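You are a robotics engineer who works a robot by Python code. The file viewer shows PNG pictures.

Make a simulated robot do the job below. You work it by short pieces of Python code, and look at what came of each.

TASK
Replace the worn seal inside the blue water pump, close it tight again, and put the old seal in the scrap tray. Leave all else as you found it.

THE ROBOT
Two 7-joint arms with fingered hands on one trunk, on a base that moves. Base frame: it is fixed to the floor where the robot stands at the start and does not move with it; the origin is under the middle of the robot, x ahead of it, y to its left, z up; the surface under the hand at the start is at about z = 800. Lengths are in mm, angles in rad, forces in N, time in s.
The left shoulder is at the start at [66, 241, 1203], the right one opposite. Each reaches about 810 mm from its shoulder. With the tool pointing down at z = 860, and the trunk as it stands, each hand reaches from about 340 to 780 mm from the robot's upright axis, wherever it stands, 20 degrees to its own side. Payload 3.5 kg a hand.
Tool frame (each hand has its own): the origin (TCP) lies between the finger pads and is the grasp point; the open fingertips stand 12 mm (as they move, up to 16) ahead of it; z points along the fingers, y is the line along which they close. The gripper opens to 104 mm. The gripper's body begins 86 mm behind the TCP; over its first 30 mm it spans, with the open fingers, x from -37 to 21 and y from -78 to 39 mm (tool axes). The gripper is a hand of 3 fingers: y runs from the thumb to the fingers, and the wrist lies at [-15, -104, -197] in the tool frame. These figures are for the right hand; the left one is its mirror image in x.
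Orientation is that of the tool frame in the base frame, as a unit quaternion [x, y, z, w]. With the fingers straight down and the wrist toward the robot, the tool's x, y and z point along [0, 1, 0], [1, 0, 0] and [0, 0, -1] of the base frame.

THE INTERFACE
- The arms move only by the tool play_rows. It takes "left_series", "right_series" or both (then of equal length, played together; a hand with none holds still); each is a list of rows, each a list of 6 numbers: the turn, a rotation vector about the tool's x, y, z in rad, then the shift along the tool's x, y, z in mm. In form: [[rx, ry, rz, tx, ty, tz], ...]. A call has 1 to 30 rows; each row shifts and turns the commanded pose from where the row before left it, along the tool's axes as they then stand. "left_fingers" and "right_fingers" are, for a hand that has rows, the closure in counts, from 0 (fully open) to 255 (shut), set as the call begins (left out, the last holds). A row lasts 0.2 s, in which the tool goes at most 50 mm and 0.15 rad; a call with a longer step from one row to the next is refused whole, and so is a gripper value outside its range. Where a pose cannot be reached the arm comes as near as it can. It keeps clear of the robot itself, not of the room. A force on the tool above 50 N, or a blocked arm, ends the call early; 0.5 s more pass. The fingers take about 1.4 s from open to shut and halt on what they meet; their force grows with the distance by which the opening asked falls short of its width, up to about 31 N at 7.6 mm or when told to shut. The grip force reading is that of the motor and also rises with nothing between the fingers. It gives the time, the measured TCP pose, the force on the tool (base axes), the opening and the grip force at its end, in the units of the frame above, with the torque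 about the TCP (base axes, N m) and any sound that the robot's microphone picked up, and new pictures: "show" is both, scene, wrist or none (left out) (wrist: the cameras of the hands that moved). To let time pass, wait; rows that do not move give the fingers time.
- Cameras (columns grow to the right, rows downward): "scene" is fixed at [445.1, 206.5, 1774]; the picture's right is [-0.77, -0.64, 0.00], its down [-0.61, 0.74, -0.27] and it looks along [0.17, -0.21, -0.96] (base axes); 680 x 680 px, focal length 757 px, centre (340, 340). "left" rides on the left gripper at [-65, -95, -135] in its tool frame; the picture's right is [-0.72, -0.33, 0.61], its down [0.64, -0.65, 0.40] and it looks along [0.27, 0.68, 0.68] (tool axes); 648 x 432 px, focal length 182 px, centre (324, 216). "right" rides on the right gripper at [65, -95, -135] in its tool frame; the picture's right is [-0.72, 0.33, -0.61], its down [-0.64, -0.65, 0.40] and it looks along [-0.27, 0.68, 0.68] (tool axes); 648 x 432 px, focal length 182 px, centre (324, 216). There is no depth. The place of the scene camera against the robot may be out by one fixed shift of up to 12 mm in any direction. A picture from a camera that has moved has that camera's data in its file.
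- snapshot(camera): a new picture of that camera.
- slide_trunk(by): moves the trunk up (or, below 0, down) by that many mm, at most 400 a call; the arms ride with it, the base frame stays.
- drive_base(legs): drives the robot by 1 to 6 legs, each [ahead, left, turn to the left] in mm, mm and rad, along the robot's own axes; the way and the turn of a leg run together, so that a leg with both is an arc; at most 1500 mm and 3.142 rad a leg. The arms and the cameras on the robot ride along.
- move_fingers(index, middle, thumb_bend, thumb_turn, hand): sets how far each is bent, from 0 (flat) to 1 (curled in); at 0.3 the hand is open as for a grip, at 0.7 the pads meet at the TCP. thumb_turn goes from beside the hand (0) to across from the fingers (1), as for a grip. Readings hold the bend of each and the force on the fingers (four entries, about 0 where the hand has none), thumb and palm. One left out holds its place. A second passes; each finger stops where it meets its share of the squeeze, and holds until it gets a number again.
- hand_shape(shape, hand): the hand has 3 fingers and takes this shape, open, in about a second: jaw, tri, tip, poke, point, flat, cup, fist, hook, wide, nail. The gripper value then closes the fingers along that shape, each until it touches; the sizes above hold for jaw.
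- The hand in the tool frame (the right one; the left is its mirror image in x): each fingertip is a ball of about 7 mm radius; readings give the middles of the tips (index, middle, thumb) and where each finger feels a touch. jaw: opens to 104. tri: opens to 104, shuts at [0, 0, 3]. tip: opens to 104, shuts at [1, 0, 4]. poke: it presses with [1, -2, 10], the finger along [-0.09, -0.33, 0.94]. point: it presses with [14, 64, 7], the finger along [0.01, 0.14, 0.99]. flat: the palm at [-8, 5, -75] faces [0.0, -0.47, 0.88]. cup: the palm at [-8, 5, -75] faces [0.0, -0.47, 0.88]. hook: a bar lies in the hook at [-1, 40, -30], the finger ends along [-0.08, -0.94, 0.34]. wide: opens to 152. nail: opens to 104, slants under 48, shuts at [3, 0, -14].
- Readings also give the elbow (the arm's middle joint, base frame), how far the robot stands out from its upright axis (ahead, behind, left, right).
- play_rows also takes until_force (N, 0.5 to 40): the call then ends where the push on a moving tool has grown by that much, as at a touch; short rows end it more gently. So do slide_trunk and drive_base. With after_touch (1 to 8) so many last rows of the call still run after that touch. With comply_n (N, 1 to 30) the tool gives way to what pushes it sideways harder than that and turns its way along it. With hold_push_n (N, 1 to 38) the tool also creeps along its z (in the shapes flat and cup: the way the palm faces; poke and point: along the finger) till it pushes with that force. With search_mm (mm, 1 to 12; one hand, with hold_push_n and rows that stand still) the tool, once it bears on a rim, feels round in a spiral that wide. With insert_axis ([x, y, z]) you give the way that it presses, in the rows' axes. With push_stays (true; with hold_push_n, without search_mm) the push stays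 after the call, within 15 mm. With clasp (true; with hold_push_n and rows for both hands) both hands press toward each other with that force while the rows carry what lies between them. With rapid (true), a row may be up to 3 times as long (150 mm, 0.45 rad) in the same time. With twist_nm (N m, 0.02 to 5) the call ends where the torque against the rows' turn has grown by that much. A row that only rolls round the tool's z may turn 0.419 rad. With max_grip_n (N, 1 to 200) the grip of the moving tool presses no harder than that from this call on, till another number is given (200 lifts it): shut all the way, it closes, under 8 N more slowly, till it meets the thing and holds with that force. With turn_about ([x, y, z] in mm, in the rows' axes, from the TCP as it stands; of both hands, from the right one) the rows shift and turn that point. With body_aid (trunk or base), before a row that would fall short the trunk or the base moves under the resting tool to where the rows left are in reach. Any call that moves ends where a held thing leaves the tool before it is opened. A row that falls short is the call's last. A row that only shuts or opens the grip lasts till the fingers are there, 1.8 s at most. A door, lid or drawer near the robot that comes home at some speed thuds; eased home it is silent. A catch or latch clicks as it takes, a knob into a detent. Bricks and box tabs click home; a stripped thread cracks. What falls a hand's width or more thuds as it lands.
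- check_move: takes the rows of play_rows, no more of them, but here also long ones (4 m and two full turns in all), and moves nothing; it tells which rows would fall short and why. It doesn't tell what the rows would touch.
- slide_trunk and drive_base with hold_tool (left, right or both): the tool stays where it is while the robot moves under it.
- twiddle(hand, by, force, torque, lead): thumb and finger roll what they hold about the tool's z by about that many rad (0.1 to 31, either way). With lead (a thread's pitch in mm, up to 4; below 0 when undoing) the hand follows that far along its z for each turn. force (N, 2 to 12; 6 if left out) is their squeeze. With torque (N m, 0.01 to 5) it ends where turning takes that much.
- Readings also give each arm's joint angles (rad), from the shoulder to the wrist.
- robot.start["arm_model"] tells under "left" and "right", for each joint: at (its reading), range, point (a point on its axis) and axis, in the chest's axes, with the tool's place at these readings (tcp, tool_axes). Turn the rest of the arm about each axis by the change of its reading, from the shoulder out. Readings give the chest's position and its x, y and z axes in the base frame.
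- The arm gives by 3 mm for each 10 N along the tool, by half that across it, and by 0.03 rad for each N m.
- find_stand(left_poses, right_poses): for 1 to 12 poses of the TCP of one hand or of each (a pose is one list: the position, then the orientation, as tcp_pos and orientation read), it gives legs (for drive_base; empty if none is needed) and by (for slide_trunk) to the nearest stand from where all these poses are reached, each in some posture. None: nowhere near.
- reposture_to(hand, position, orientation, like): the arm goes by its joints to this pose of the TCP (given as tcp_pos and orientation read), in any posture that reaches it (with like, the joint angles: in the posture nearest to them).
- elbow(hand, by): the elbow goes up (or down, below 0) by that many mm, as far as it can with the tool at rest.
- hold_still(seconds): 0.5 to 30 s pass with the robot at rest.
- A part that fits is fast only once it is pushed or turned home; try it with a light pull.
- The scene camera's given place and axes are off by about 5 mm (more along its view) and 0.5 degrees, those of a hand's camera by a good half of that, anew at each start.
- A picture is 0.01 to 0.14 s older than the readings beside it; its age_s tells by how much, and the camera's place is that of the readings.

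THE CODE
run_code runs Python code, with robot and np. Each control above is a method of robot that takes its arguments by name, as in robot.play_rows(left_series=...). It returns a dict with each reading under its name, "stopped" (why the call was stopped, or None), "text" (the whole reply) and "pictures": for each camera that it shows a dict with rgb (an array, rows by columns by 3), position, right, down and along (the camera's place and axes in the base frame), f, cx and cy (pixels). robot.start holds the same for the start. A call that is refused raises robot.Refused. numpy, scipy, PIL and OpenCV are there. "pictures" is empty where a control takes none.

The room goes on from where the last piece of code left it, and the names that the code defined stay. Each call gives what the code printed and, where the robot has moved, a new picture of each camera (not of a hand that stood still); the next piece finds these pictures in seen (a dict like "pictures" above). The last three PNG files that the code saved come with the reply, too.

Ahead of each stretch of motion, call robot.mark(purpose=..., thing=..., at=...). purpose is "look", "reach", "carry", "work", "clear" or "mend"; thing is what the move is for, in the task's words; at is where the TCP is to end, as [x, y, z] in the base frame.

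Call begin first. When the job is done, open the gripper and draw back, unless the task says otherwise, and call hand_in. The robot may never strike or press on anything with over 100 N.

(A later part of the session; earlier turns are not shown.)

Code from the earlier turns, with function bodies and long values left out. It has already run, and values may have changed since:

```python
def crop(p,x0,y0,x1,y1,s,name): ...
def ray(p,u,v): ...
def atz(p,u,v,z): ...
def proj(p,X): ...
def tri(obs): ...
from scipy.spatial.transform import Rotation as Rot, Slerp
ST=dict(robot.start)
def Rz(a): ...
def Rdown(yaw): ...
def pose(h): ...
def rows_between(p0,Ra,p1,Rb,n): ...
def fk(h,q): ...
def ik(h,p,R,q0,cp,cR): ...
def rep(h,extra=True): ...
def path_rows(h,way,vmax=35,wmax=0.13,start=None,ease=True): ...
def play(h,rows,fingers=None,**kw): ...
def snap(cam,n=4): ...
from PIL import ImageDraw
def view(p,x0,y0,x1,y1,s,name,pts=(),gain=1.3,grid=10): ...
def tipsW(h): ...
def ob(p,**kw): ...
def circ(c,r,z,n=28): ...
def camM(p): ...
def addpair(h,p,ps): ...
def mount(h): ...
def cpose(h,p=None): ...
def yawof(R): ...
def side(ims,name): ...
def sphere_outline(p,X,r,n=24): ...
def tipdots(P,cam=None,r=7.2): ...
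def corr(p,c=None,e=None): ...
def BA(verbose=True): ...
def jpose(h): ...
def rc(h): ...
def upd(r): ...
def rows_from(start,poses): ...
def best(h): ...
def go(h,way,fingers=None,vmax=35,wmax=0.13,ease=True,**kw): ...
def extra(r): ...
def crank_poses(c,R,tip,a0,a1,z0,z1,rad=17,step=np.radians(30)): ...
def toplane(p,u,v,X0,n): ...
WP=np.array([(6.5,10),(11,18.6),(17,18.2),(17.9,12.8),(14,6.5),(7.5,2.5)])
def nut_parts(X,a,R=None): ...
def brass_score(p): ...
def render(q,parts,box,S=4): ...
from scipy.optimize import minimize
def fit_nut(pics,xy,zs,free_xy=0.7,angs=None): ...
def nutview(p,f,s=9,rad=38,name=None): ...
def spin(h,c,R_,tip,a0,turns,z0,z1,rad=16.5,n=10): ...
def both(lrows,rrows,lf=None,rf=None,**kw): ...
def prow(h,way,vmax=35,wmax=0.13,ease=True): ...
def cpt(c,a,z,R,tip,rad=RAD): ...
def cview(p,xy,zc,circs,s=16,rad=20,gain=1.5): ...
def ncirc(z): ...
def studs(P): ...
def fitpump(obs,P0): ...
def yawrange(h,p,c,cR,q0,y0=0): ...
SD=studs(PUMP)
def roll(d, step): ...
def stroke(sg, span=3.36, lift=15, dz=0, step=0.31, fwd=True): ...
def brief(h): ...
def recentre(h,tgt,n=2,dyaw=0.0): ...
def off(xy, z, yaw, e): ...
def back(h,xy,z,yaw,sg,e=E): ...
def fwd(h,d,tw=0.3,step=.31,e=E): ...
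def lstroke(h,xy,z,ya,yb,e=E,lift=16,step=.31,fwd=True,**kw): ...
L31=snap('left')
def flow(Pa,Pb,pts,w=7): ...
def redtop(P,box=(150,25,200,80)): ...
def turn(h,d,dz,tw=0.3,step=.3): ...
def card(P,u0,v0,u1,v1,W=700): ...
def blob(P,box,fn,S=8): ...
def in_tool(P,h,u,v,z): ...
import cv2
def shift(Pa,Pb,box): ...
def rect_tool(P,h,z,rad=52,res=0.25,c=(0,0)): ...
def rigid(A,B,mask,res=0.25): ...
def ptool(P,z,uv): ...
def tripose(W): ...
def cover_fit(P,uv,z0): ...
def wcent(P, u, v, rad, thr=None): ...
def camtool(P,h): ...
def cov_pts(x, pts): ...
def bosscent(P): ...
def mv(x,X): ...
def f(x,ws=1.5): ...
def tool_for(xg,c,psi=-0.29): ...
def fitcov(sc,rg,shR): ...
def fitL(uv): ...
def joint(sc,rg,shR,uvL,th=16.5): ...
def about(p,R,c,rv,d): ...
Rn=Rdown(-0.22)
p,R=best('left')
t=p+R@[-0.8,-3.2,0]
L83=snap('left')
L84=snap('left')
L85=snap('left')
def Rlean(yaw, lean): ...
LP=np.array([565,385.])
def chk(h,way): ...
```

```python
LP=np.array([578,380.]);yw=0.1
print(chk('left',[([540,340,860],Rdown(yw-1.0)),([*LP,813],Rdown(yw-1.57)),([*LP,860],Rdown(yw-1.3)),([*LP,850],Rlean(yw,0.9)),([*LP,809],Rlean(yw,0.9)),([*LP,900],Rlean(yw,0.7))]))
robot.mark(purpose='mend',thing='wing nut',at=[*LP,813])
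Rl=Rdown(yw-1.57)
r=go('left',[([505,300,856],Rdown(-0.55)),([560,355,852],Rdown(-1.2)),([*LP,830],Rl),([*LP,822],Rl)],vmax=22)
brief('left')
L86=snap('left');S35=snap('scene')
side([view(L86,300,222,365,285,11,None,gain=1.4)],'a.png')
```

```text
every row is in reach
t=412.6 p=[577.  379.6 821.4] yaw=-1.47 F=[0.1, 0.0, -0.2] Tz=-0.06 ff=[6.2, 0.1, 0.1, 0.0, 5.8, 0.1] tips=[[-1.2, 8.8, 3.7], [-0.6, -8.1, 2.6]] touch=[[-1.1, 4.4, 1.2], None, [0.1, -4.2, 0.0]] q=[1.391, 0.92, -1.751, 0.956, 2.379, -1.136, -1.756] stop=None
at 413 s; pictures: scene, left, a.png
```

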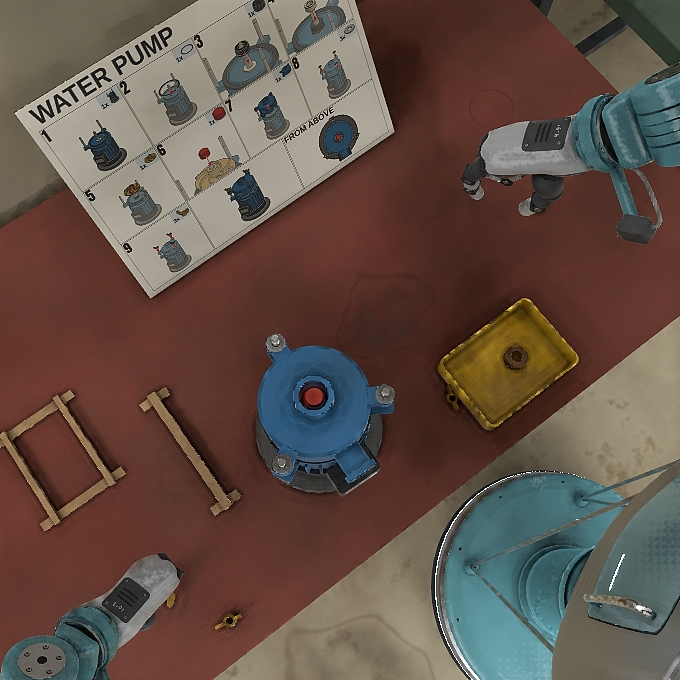

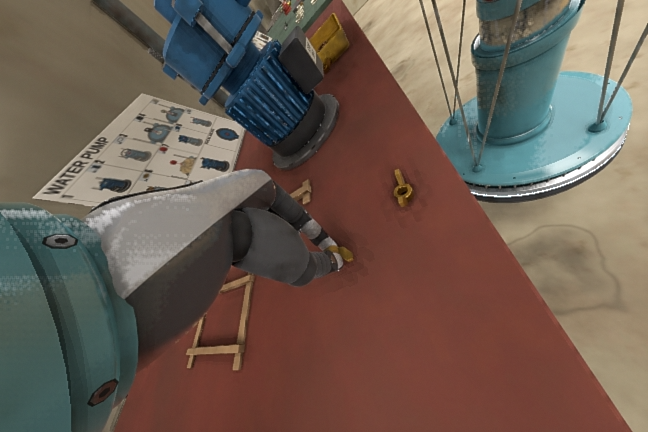

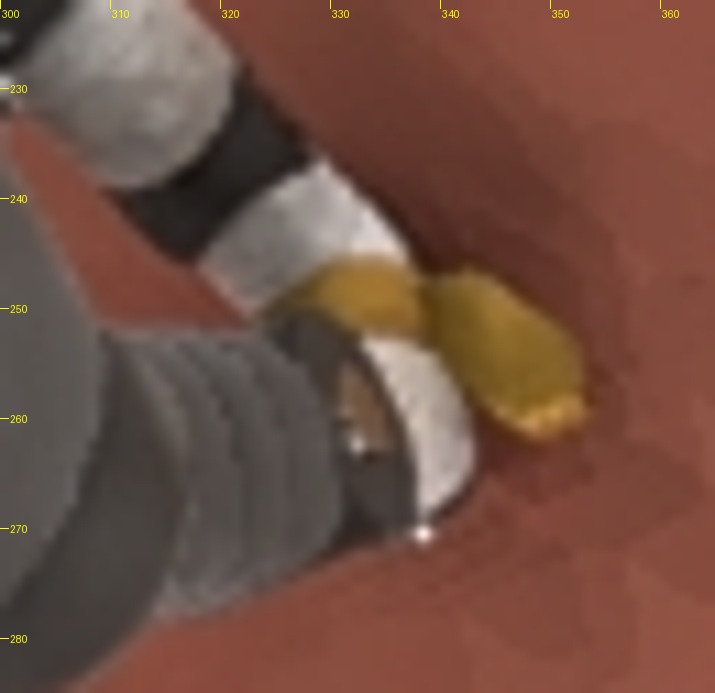

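```python
r=play('left',[[0,0,0,0,0,d] for d in (3,3,2,1.5,1.5,1)],until_force=1.5)
brief('left')
r=play('left',[[0]*6],fingers=205)
r=play('left',[[0]*6],fingers=175)
brief('left')
L87=snap('left')
p,R=best('left')
r=go('left',[(p+[0,0,22],Rl),([LP[0],LP[1]+20,852],Rlean(-0.75,0.35)),([LP[0],LP[1]+32,838],Rlean(yw,0.9))],fingers=130,vmax=20,wmax=0.14)
brief('left')
L88=snap('left');S36=snap('scene')
side([view(L87,300,222,365,285,9,None,gain=1.4),view(L88,305,222,385,300,9,None,gain=1.4)],'a.png')
view(S36,140,570,200,630,12,'b.png',gain=1.4)
```

```text
t=414.3 p=[577.8 379.6 812.4] yaw=-1.47 F=[-0.1, 0.7, 0.0] Tz=0.01 ff=[7.1, 0.0, 0.0, 0.0, 5.8, 0.0] tips=[[-1.3, 7.4, 4.2], [-1.0, -8.4, 2.6]] touch=[[-1.2, 5.5, 1.4], None, [-1.5, -4.2, -0.6]] q=[1.367, 0.902, -1.74, 0.922, 2.382, -1.136, -1.775] stop=stopped in row 6 (left hand): the force on the tool changed by as much as was asked; the commanded pose now lies on the row's line, as far along as the tool got
    ["stopped in row 6 (left hand): the force on the tool changed by as much as was asked; the commanded pose now lies on the row's line, as far along as the tool got"]
t=416.4 p=[577.9 379.8 812.3] yaw=-1.47 F=[-0.2, 0.1, 0.4] Tz=0.02 ff=[0.1, 0.1, 0.0, 0.0, 0.0, 0.1] tips=[[0.0, 23.0, 4.0], [0.3, -23.6, 3.5]] touch=None q=[1.367, 0.902, -1.74, 0.922, 2.382, -1.134, -1.775] stop=None
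t=420.1 p=[576.6 412.3 838.1] yaw=0.10 F=[0.7, -0.1, 0.0] Tz=-0.01 ff=[0.1, 0.0, 0.1, 0.0, 0.0, 0.1] tips=[[-0.5, 32.3, 3.8], [-0.3, -34.2, 2.9]] touch=None q=[0.658, 1.148, -0.977, 1.094, 2.747, -0.73, -0.648] stop=None
at 420 s; pictures: scene, left, a.png, b.png
```

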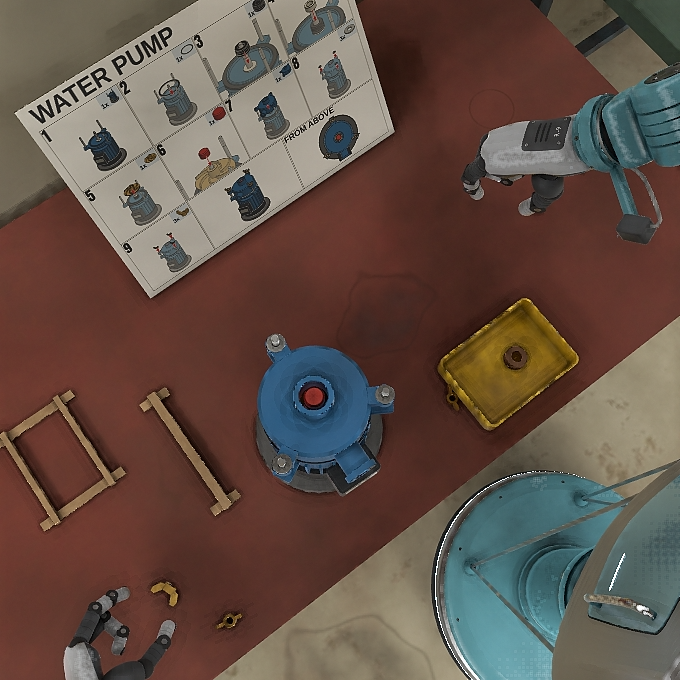

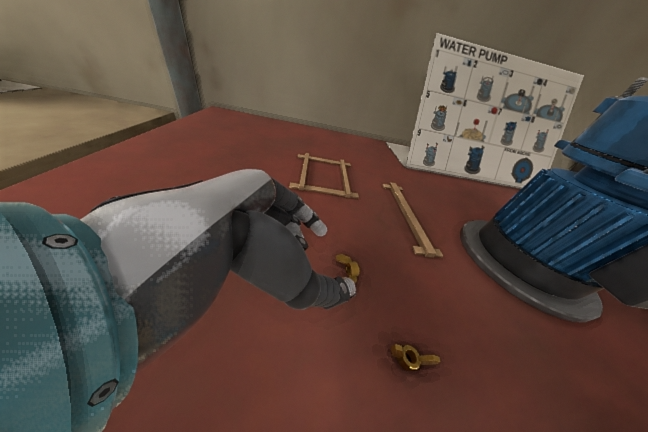

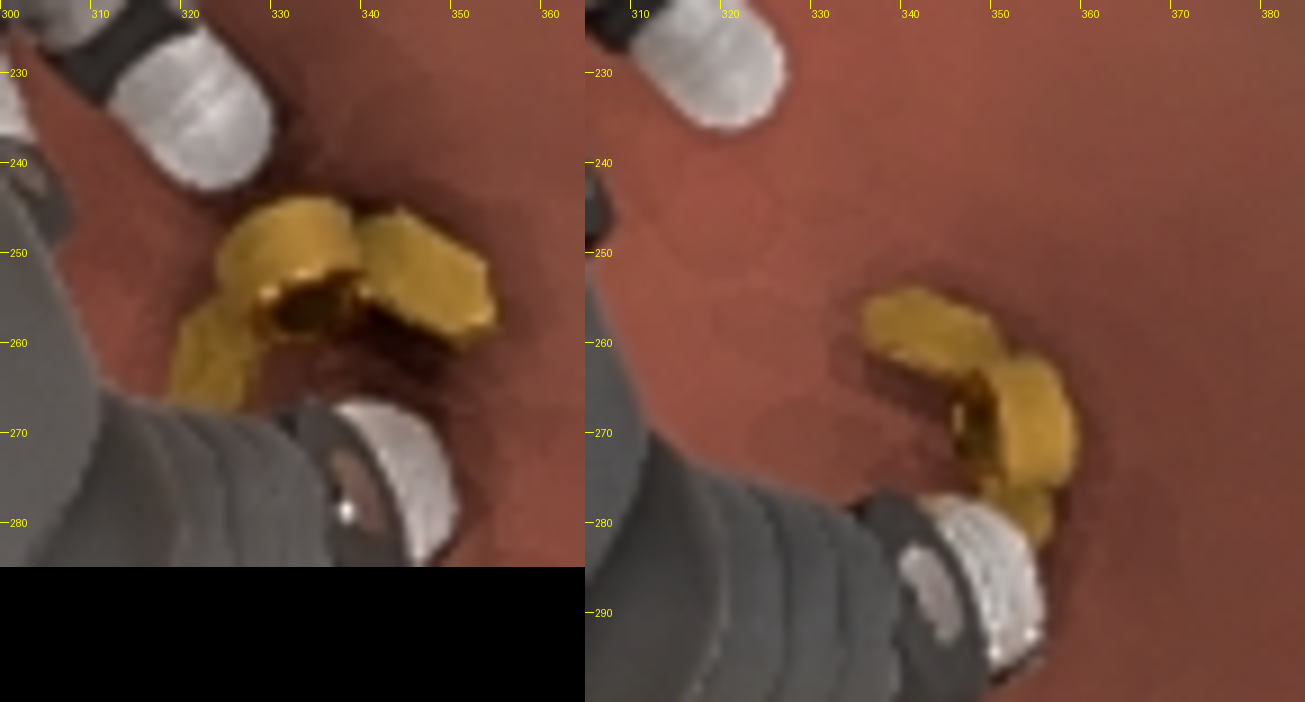

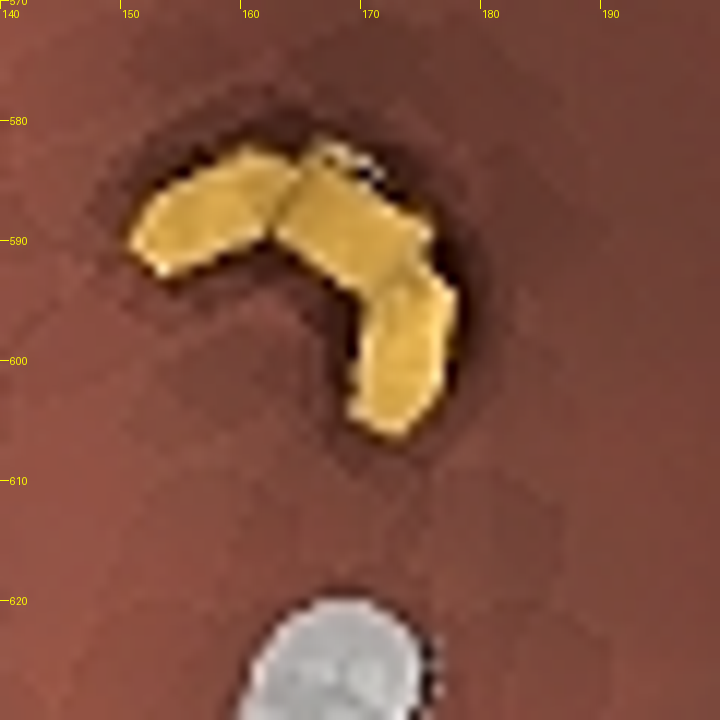

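```python
print(WP)
def fit6(pics,X,Rn0,wts=None,pri=(3,0.4),free=True):
    D=[]
    for p in pics:
        q=corr(p,e=np.zeros(6)) if p['cam']!='scene' else corr(p);c=proj(q,X+Rn0@[0,0,9]);rad=int(42*q['f']/((X-q['position'])@q['along']))
        Hh,W=p['rgb'].shape[:2];box=(max(0,int(c[0])-rad),max(0,int(c[1])-rad),min(W,int(c[0])+rad),min(Hh,int(c[1])+rad))
        D.append((q,box,brass_score(p)[box[1]:box[3],box[0]:box[2]]))
    n=len(D)
    def parts_(x,i):
        off=x[6+2*i:8+2*i] if free else np.zeros(2); q=D[i][0]
        return nut_parts(X+x[:3]+off[0]*q['right']+off[1]*q['down'],0,Rot.from_rotvec(x[3:6]/15).as_matrix()@Rn0)
    def sc(x): return -sum((render(D[i][0],parts_(x,i),D[i][1])*D[i][2]).sum() for i in range(n))+(1.5*(x[6:]**2).sum() if free else 0)
    x=np.zeros(6+(2*n if free else 0))
    for it in range(4):
        s=minimize(sc,x,method='Nelder-Mead',options=dict(initial_simplex=np.vstack([x,x+np.eye(len(x))*(2.0 if it<2 else 0.8)]),xatol=.03,fatol=.1,maxfev=2500));x=s.x
    ims=[]
    for i,(q,b,_) in enumerate(D):
        S=int(480/(b[2]-b[0]));im=view(q,*b,S,None,gain=1.4);d=ImageDraw.Draw(im)
        for P in parts_(x,i):
            h=cv2.convexHull(((proj(q,P)-b[:2])*S).astype(np.float32))[:,0];d.line([tuple(v) for v in np.r_[h,h[:1]]],fill='cyan')
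        ims.append(im)
    side(ims,'fit.png')
    return X+x[:3],Rot.from_rotvec(x[3:6]/15).as_matrix()@Rn0,x[6:].round(1),-s.fun
Rn0=np.array([[np.cos(.1),np.sin(.1),0],[0,0,-1],[-np.sin(.1),np.cos(.1),0]]).T; print(np.linalg.det(Rn0))
Xn,Rnut,offs,sco=fit6([L87,L88,S36],np.array([577.5,375,810.3]),Rn0)
np.set_printoptions(precision=2,suppress=True)
print(Xn,Rnut,offs,sco)
```

```text
[[ 6.5 10. ]
 [11.  18.6]
 [17.  18.2]
 [17.9 12.8]
 [14.   6.5]
 [ 7.5  2.5]]
1.0000000000000002
[575.7  375.4  810.49] [[ 0.97  0.23 -0.02]
 [ 0.04 -0.08  1.  ]
 [ 0.22 -0.97 -0.09]] [ 2.  -0.9  0.9  0.6 -0.4  0.6] 808.1286663575
at 420 s; pictures: fit.png
```

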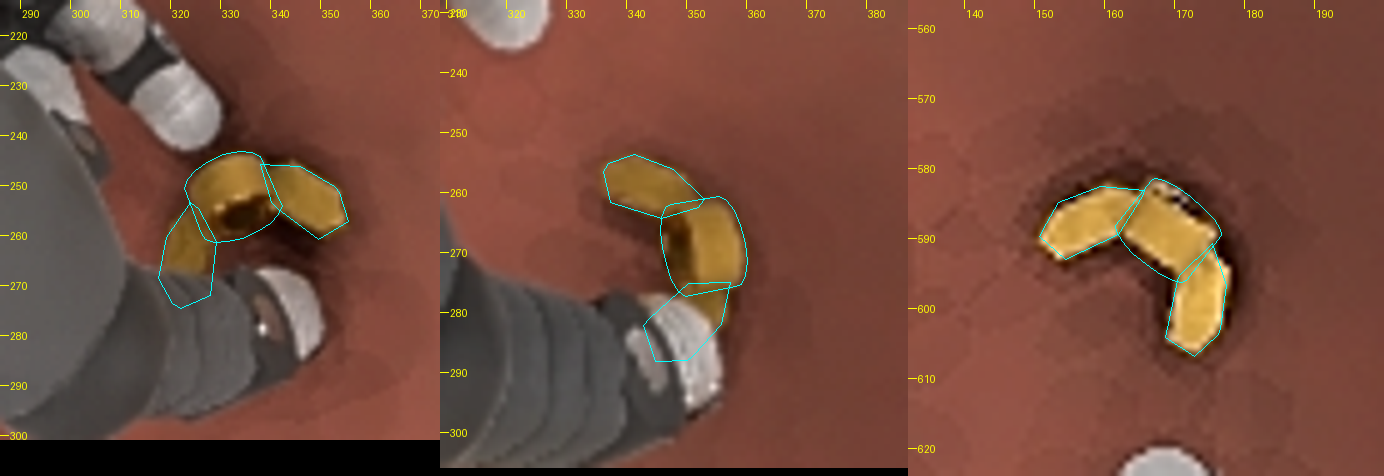

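```python
def prep(pics,X,Rn0):
    D=[]
    for p in pics:
        q=corr(p,e=np.zeros(6)) if p['cam']!='scene' else corr(p);c=proj(q,X+Rn0@[0,0,9]);rad=int(42*q['f']/((X-q['position'])@q['along']))
        Hh,W=p['rgb'].shape[:2];box=(max(0,int(c[0])-rad),max(0,int(c[1])-rad),min(W,int(c[0])+rad),min(Hh,int(c[1])+rad))
        D.append((q,box,brass_score(p)[box[1]:box[3],box[0]:box[2]]))
    return D
D=prep([L87,L88,S36],Xn,Rnut)
def Rly(hd,roll): 
    B=np.array([[np.cos(hd),np.sin(hd),0],[0,0,-1],[-np.sin(hd),np.cos(hd),0]]).T
    return B@Rot.from_rotvec([0,0,-roll]).as_matrix()
for roll_ in (-10,-5,0,5,10,15,20,25):
    row=[]
    for hd in (-0.02,0.04,0.1):
        tot=[]
        for q,b,s_ in D:
            f=lambda o:-(render(q,nut_parts(Xn+o[0]*q['right']+o[1]*q['down'],0,Rly(hd,np.radians(roll_))),b)*s_).sum()
            tot.append(round(-minimize(f,[.5,0],method='Nelder-Mead',options=dict(initial_simplex=[[0,0],[1.5,0],[0,1.5]],xatol=.05,fatol=.2)).fun))
        row.append((tot,sum(tot)))
    print(roll_,row)
```

```text
-10 [([303, 237, 158], 698), ([294, 234, 168], 696), ([280, 224, 174], 678)]
-5 [([328, 253, 162], 743), ([318, 249, 173], 740), ([302, 235, 176], 713)]
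0 [([349, 262, 165], 776), ([337, 258, 175], 770), ([321, 245, 177], 743)]
5 [([365, 265, 168], 798), ([355, 262, 176], 793), ([338, 252, 176], 766)]
10 [([372, 264, 171], 807), ([366, 265, 176], 807), ([353, 258, 176], 787)]
15 [([371, 262, 172], 805), ([372, 264, 176], 812), ([363, 261, 175], 799)]
20 [([359, 258, 174], 791), ([369, 262, 174], 805), ([366, 261, 176], 803)]
25 [([349, 254, 172], 775), ([359, 258, 174], 791), ([363, 260, 175], 798)]
at 420 s; pictures: none, as the robot has not moved
```

```python
hd=0.04; Rk=Rlean(hd,0.9); wv=np.array([np.cos(hd),np.sin(hd),0]); dv=np.array([-np.sin(hd),np.cos(hd),0])
X0n=np.array([576.0,375.3,809.8])
ball=X0n+15.5*wv+13*dv+[0,0,8.8]
tp=ball-Rk@[-0.5,28,3.8]
tg=X0n+1.8*wv+14*dv-Rk@[-0.4,-0.5,3.35]
print(tp,tg)
robot.mark(purpose='mend',thing='wing nut',at=tg.tolist())
r=go('left',[(tp+[0,0,9],Rk)],fingers=150,vmax=14)
p,R=best('left');print(p-(tp+[0,0,9]),ST['left_fingertips'])
r=go('left',[(tp,Rk)],vmax=2.5,ease=False,until_force=1.5)
brief('left')
L89=snap('left');S37=snap('scene')
X2,R2,offs,sco=fit6([L89,S37],Xn+[1,0,-0.5],Rly(hd,0.05));print(X2,R2,offs,sco)
```

```text
[562.86 391.07 820.57] [577.62 392.25 811.57]
[1.02 1.43 0.02] [[0.5, 28.8, 4.2], [8.8, -4.2, -46.4], [-0.4, -29.4, 3.6]]
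t=422.3 p=[561.83 389.32 821.16] yaw=0.04 F=[0.5, -0.8, -0.7] Tz=0.01 ff=[0.1, 0.0, 0.1, 0.0, 0.0, 0.1] tips=[[0.5, 28.8, 4.2], [-0.4, -29.4, 3.6]] touch=None q=[0.487, 1.086, -0.74, 1.138, 2.56, -0.756, -0.597] stop=None
[577.13 375.94 809.56] [[ 0.98  0.18 -0.04]
 [ 0.04 -0.01  1.  ]
 [ 0.18 -0.98 -0.02]] [ 1.6  1.1 -0.2  0.3] 448.63023166290156
at 422 s; pictures: scene, left, fit.png
```

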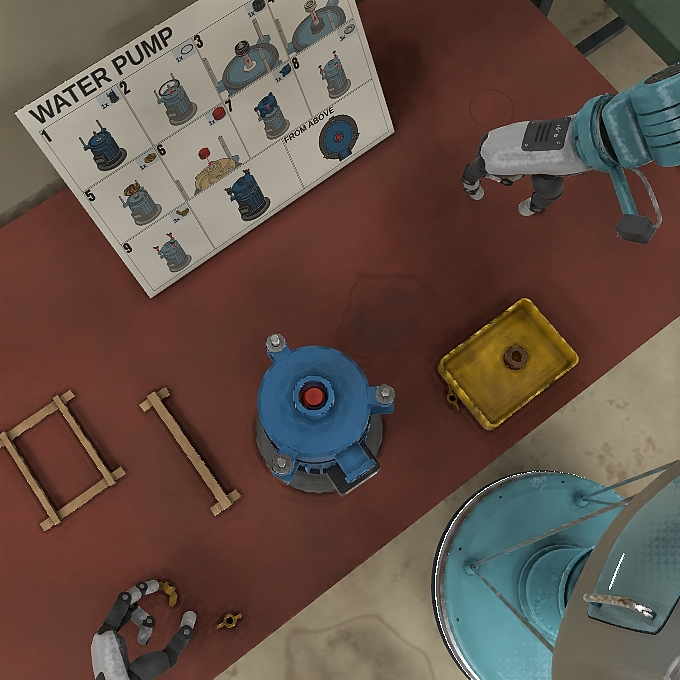

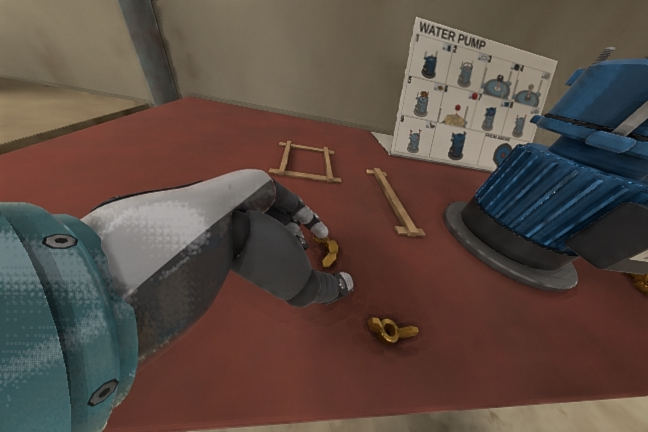

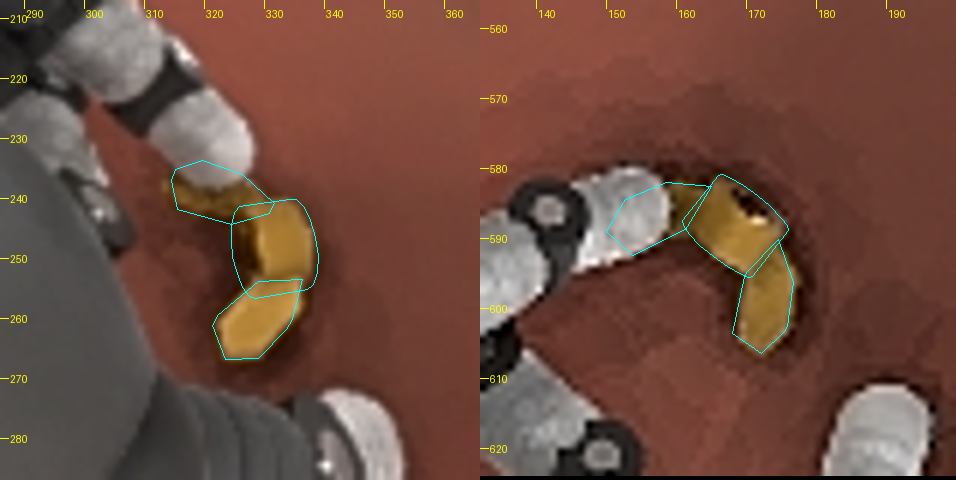

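```python
print(shift(S36,S37,(167,592,181,610)),shift(S36,S37,(164,579,180,594)))
side([view(P,145,572,190,615,14,None,gain=1.4) for P in (S36,S37)],'a.png')
def rollscan(pics,X,hds=(0,0.04,0.08),rolls=(-10,-5,0,5,10,15,20)):
    D=prep(pics,X,Rly(0.04,0))
    for roll_ in rolls:
        row=[]
        for hd_ in hds:
            tot=[]
            for q,b,s_ in D:
                f=lambda o:-(render(q,nut_parts(X+o[0]*q['right']+o[1]*q['down'],0,Rly(hd_,np.radians(roll_))),b)*s_).sum()
                tot.append(round(-minimize(f,[.5,0],method='Nelder-Mead',options=dict(initial_simplex=[[0,0],[1.5,0],[0,1.5]],xatol=.05,fatol=.2)).fun))
            row.append((tot,sum(tot)))
        print(roll_,row)
rollscan([L89,S37],X2)
```

```text
([-0.54, 0.36], 0.918) ([-0.79, -0.07], 0.846)
-10 [([228, 151], 379), ([226, 155], 381), ([223, 156], 379)]
-5 [([254, 155], 409), ([252, 158], 410), ([248, 160], 408)]
0 [([272, 158], 430), ([269, 162], 431), ([264, 164], 428)]
5 [([284, 161], 445), ([281, 165], 446), ([275, 166], 441)]
10 [([288, 162], 450), ([288, 165], 453), ([285, 165], 450)]
15 [([282, 162], 444), ([284, 164], 448), ([285, 165], 450)]
20 [([273, 162], 435), ([276, 162], 438), ([279, 163], 442)]
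at 422 s; pictures: a.png
```

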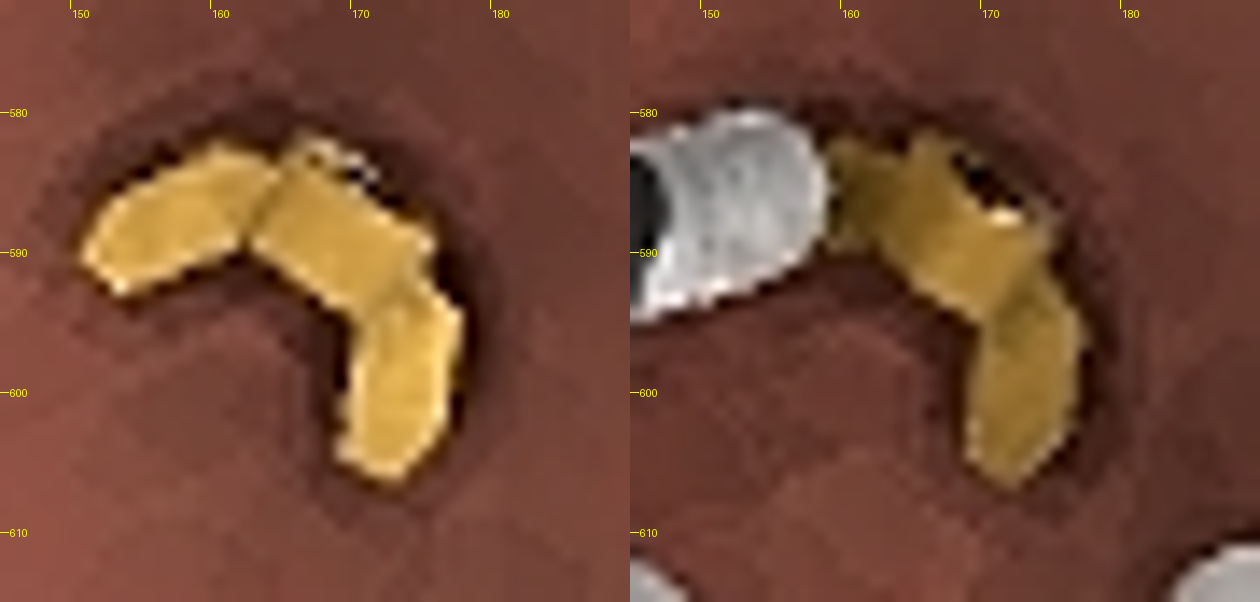

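```python
p,R=best('left')
a=p-2.5*dv-1.0*wv+[0,0,-0.6]; b=a-1.0*dv+[0,0,-2.0]
c=b+5*wv+[0,0,4]; d=tg+[0,0,8]
r=play('left',rows_from((p,R),[(a,Rk),(b,Rk),(b,Rk),(b,Rk),(b+[0,0,4],Rk),((b+d)/2+[0,0,4],Rk),(d,Rk)]))
brief('left')
L90=snap('left');S38=snap('scene')
X2,R2,offs,sco=fit6([L90,S38],Xn+[1.5,0,-0.5],Rly(hd,0.05));print(X2,R2,offs,sco)
rollscan([L90,S38],X2,hds=(0.04,))
side([view(P,145,572,190,615,14,None,gain=1.4) for P in (S36,S38)],'a.png')
```

```text
t=424.2 p=[576.8  392.61 818.18] yaw=0.04 F=[0.6, 0.2, 0.8] Tz=0.01 ff=[0.0, 0.0, 0.1, 0.0, 0.0, 0.0] tips=[[0.5, 28.8, 4.2], [-0.4, -29.4, 3.6]] touch=None q=[0.513, 1.004, -0.651, 1.042, 2.409, -0.82, -0.543] stop=None
[575.55 380.72 811.67] [[ 1.    0.08 -0.01]
 [ 0.04 -0.42  0.91]
 [ 0.07 -0.9  -0.42]] [ 0.6  0.8 -0.7 -0.4] 510.88068723219266
-10 [([234, 191], 425)]
-5 [([239, 195], 434)]
0 [([242, 199], 441)]
5 [([242, 199], 441)]
10 [([240, 200], 440)]
15 [([239, 199], 438)]
20 [([239, 197], 436)]
at 424 s; pictures: scene, left, fit.png, a.png
```

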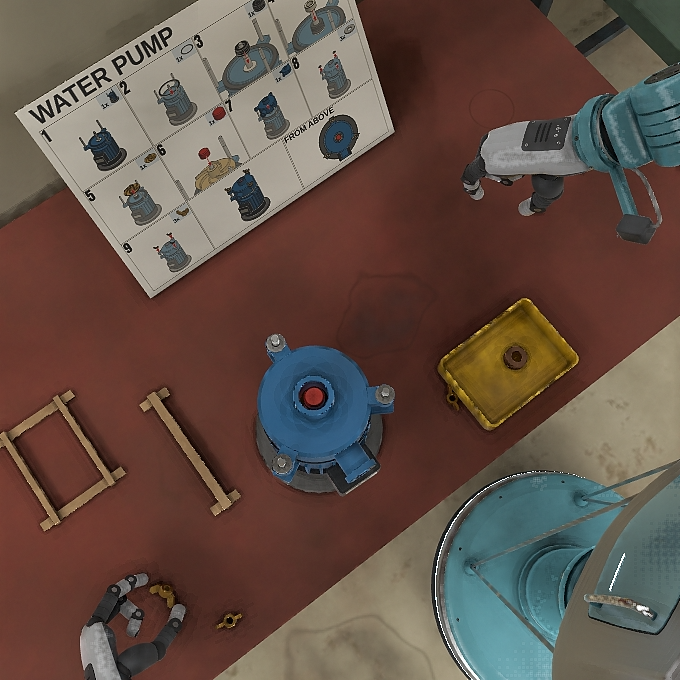

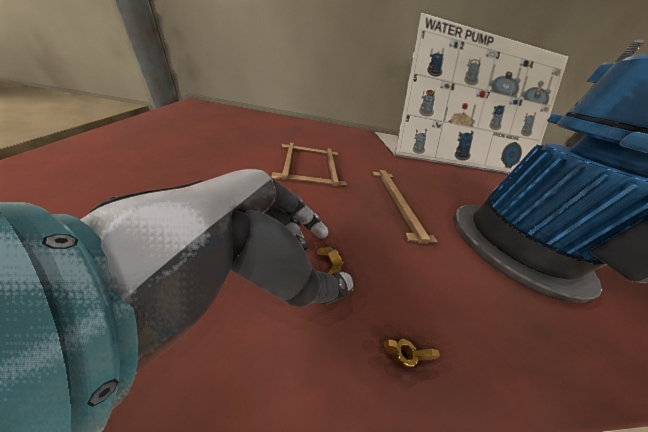

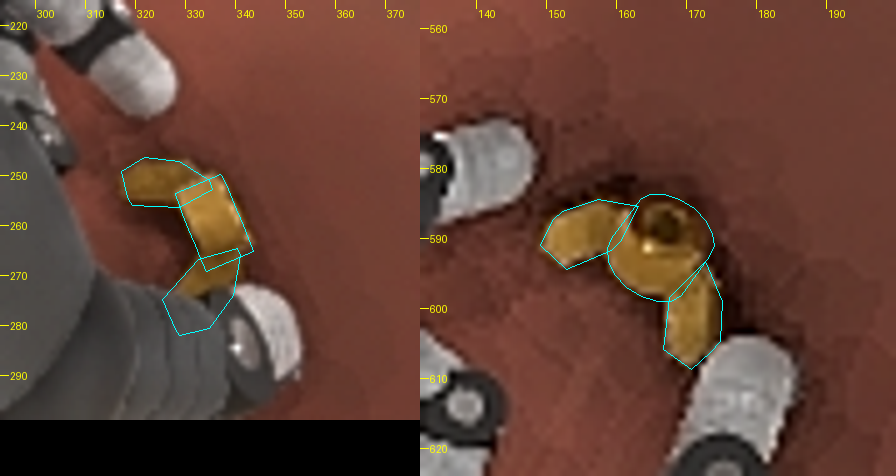

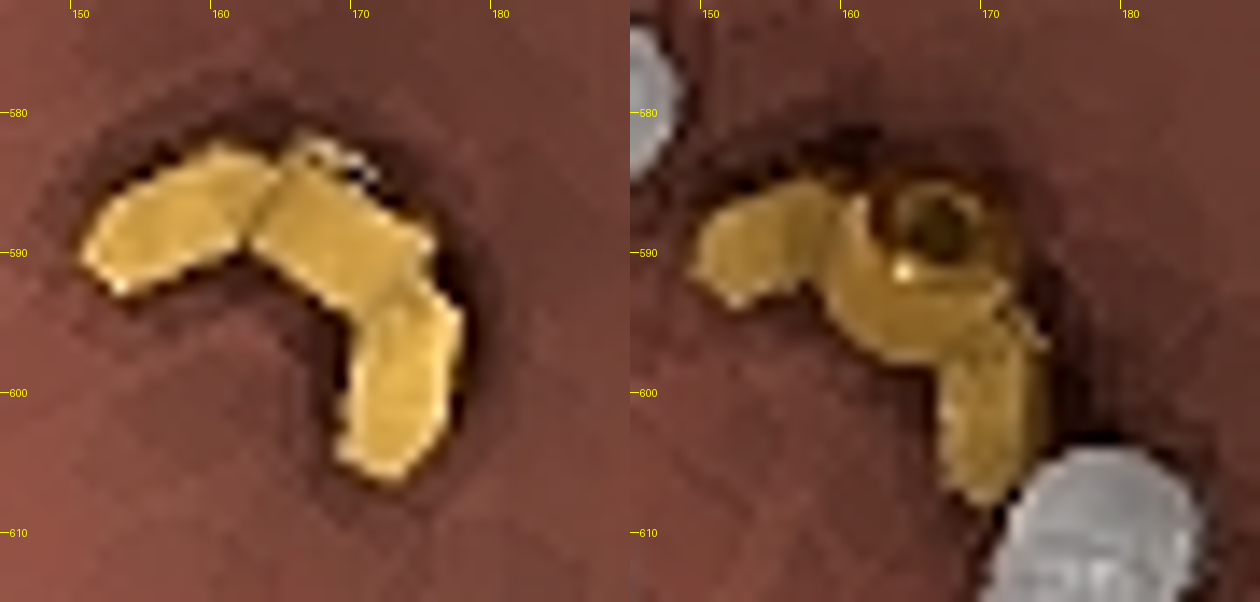

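```python
qs=corr(S38);p,R=best('left')
tips=np.array(ST['left_fingertips'])
W=[p+R@tips[0],p+R@tips[2]];print(W)
ax=R2[:,2];up=-R2[:,1] if R2[2,1]<0 else R2[:,1]
P0=X2+9.5*ax-7.8*up;E0=X2+9.5*ax+7.8*up;print(P0,E0)
im=view(qs,130,565,195,630,13,None,gain=1.3);d=ImageDraw.Draw(im)
for w in W:
    u,v=(proj(qs,w)-[130,565])*13;rr_=7*qs['f']/((w-qs['position'])@qs['along'])*13;d.ellipse([u-rr_,v-rr_,u+rr_,v+rr_],outline='lime')
ql=corr(L90,e=np.zeros(6));im2=view(ql,300,220,365,295,11,None,gain=1.3);d=ImageDraw.Draw(im2);t_,R_=cpose('left',L90)
for w in (t_+R_@tips[0],t_+R_@tips[2]):
    u,v=(proj(ql,w)-[300,220])*11;rr_=7*ql['f']/((w-ql['position'])@ql['along'])*11;d.ellipse([u-rr_,v-rr_,u+rr_,v+rr_],outline='lime')
side([im,im2],'a.png');print(t_,p)
```

```text
[array([605.7 , 390.84, 815.13]), array([547.55, 388.35, 816.26])]
[576.11 386.03 800.6 ] [574.86 392.62 814.68]
[576.74 393.12 818.55] [576.8  392.61 818.18]
at 424 s; pictures: a.png
```

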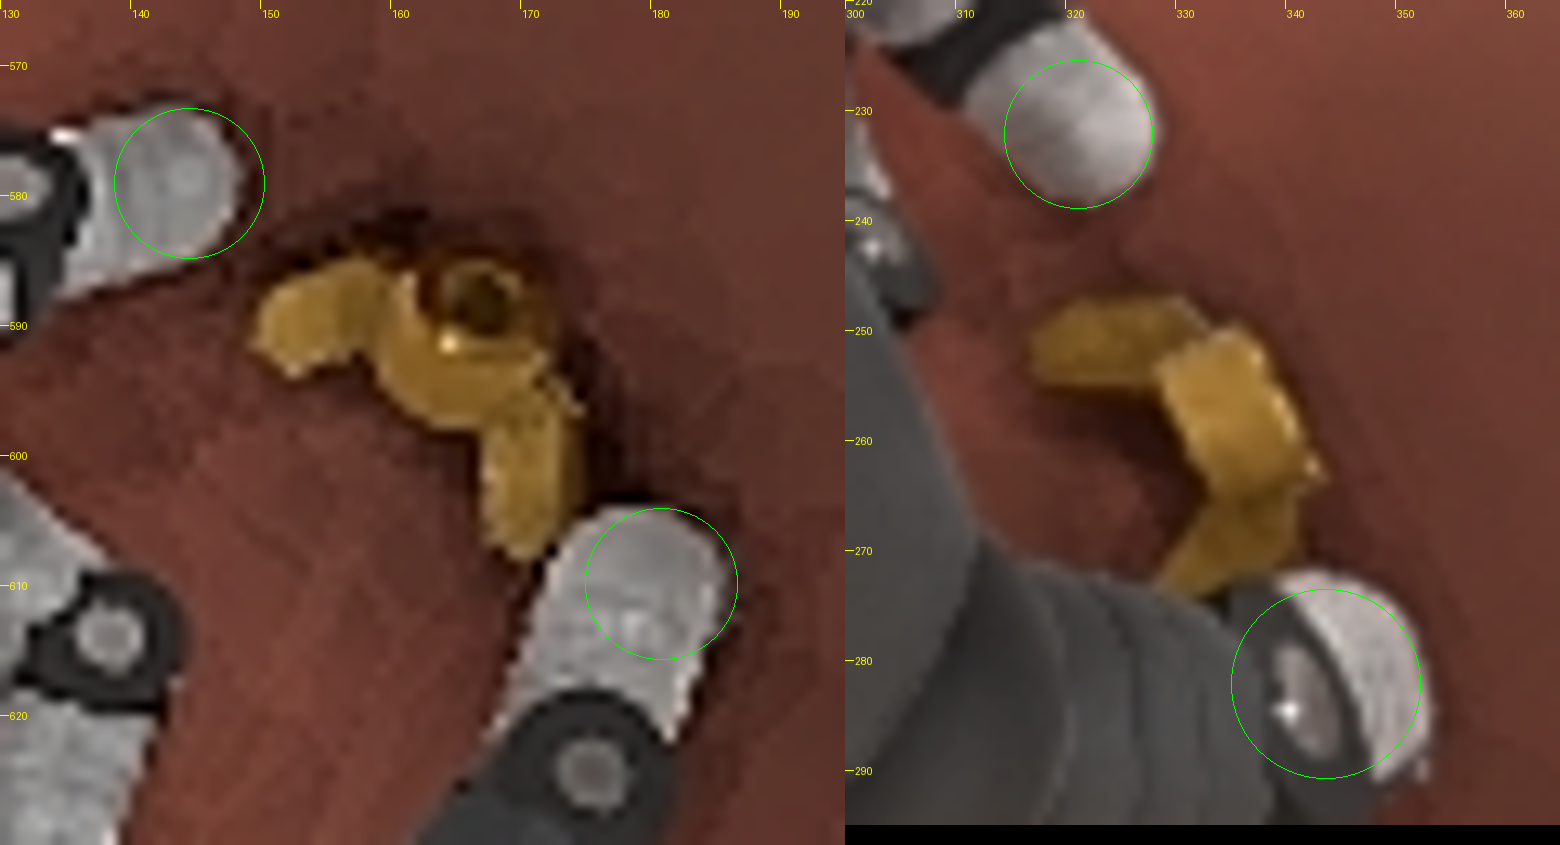

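```python
P0h=np.array([574.6,385.5,801.5])
def bp(s,h,yi=23.0): return P0h+s*dv+[0,0,h]-Rk@[0.3,yi,4.0]
robot.mark(purpose='mend',thing='wing nut',at=bp(-12,21).tolist())
p,R=best('left')
ps=[(p+8*dv+[0,0,2],Rk),(p+18*dv+[-6,0,2],Rk),(bp(27,16)+[8,0,0],Rk),(bp(24,14),Rk),(bp(20,13.6),Rk),(bp(16,13.6),Rk),(bp(12.5,14),Rk),(bp(10,14.3),Rk)]
r=play('left',rows_from((p,R),ps),fingers=178)
brief('left');p,R=best('left');print('ball',p+R@ST['left_fingertips'][0]-P0h)
L91=snap('left');S39=snap('scene')
side([view(S39,145,568,195,615,14,None,gain=1.4),view(L91,300,215,355,270,12,None,gain=1.4)],'a.png')
```

```text
t=426.1 p=[551.27 397.13 817.95] yaw=0.04 F=[-0.5, 0.6, -0.1] Tz=0.0 ff=[0.0, 0.1, 0.1, 0.0, 0.0, 0.0] tips=[[0.0, 22.1, 4.1], [0.6, -24.3, 3.4]] touch=None q=[0.38, 1.059, -0.576, 1.134, 2.464, -0.798, -0.579] stop=None
ball [-1.1   9.34 14.  ]
at 426 s; pictures: scene, left, a.png
```

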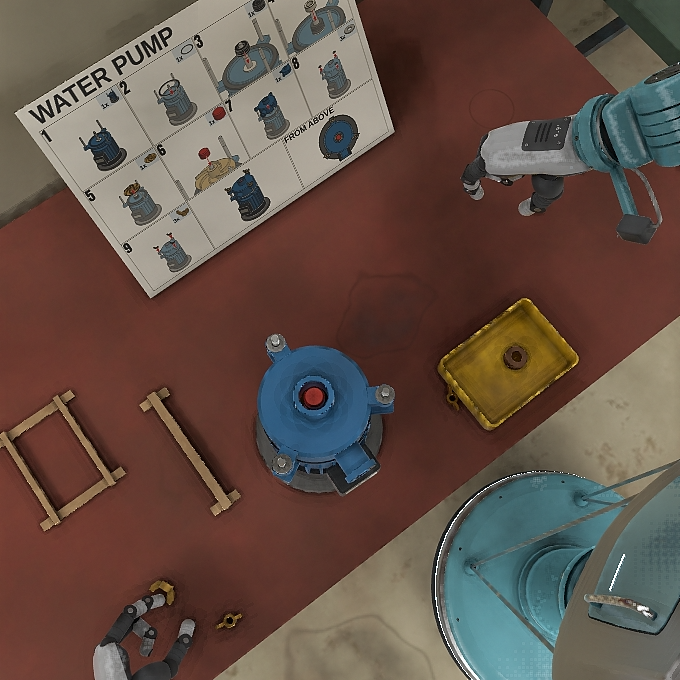

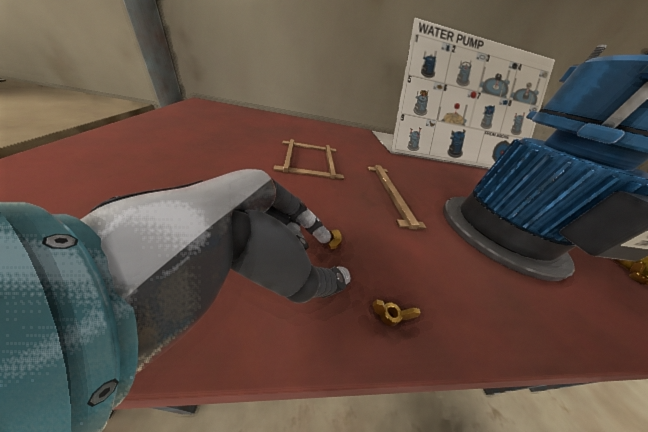

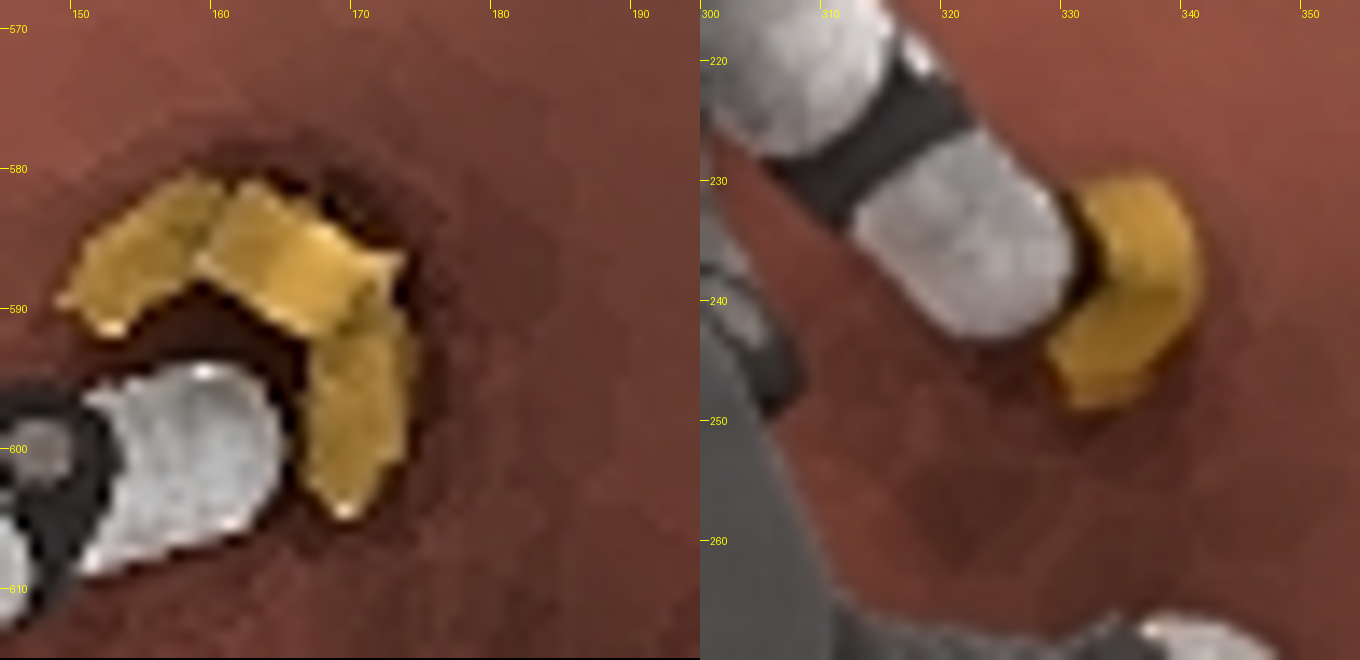

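```python
X3,R3,offs,sco=fit6([L91,S39],np.array([579.5,374,809.3]),Rly(0.08,0));print(X3,R3,offs,sco)
p,R=best('left');print(p+R@ST['left_fingertips'][0])
print('tip in scene',atz(corr(S39),159.6,599.6,815.5))
```

```text
[578.16 375.79 807.83] [[ 0.95 -0.31 -0.04]
 [ 0.09  0.15  0.99]
 [-0.3  -0.94  0.17]] [ 0.5  0.3 -1.4  0.1] 338.66978056074026
[573.5  394.84 815.5 ]
tip in scene [575.35 396.3  815.5 ]
at 426 s; pictures: fit.png
```

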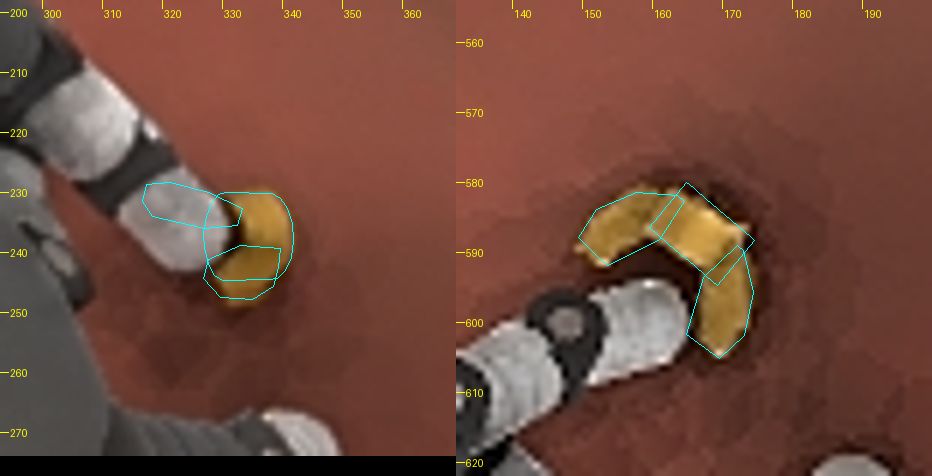

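```python
p,R=best('left');b0=p+R@ST['left_fingertips'][0]
P1=np.array([576.9,384.2,801.5]); dv2=np.array([-0.05,1,0])
def bq(s,h): return p+(P1+s*dv2+[0,0,h]-b0)
ps=[(bq(s,h),Rk) for s,h in [(10,14.5),(7.5,14.7),(5,16),(2.5,17.5),(0,18.6),(-2.5,19.3),(-5,19.8),(-7.5,20),(-10,20.3),(-11.5,22),(-10,30),(-4,40)]]
r=play('left',rows_from((p,R),ps))
brief('left')
L92=snap('left');S40=snap('scene')
side([view(S40,145,555,205,615,11,None,gain=1.4),view(L92,300,215,370,285,10,None,gain=1.4)],'a.png')
```

```text
t=429.1 p=[554.82 382.39 844.71] yaw=0.03 F=[-0.3, -0.5, 0.3] Tz=-0.02 ff=[0.0, 0.1, 0.1, 0.0, 0.1, 0.1] tips=[[0.0, 22.1, 4.1], [0.6, -24.3, 3.4]] touch=None q=[0.377, 1.119, -0.579, 1.265, 2.438, -0.742, -0.473] stop=None
at 429 s; pictures: scene, left, a.png
```

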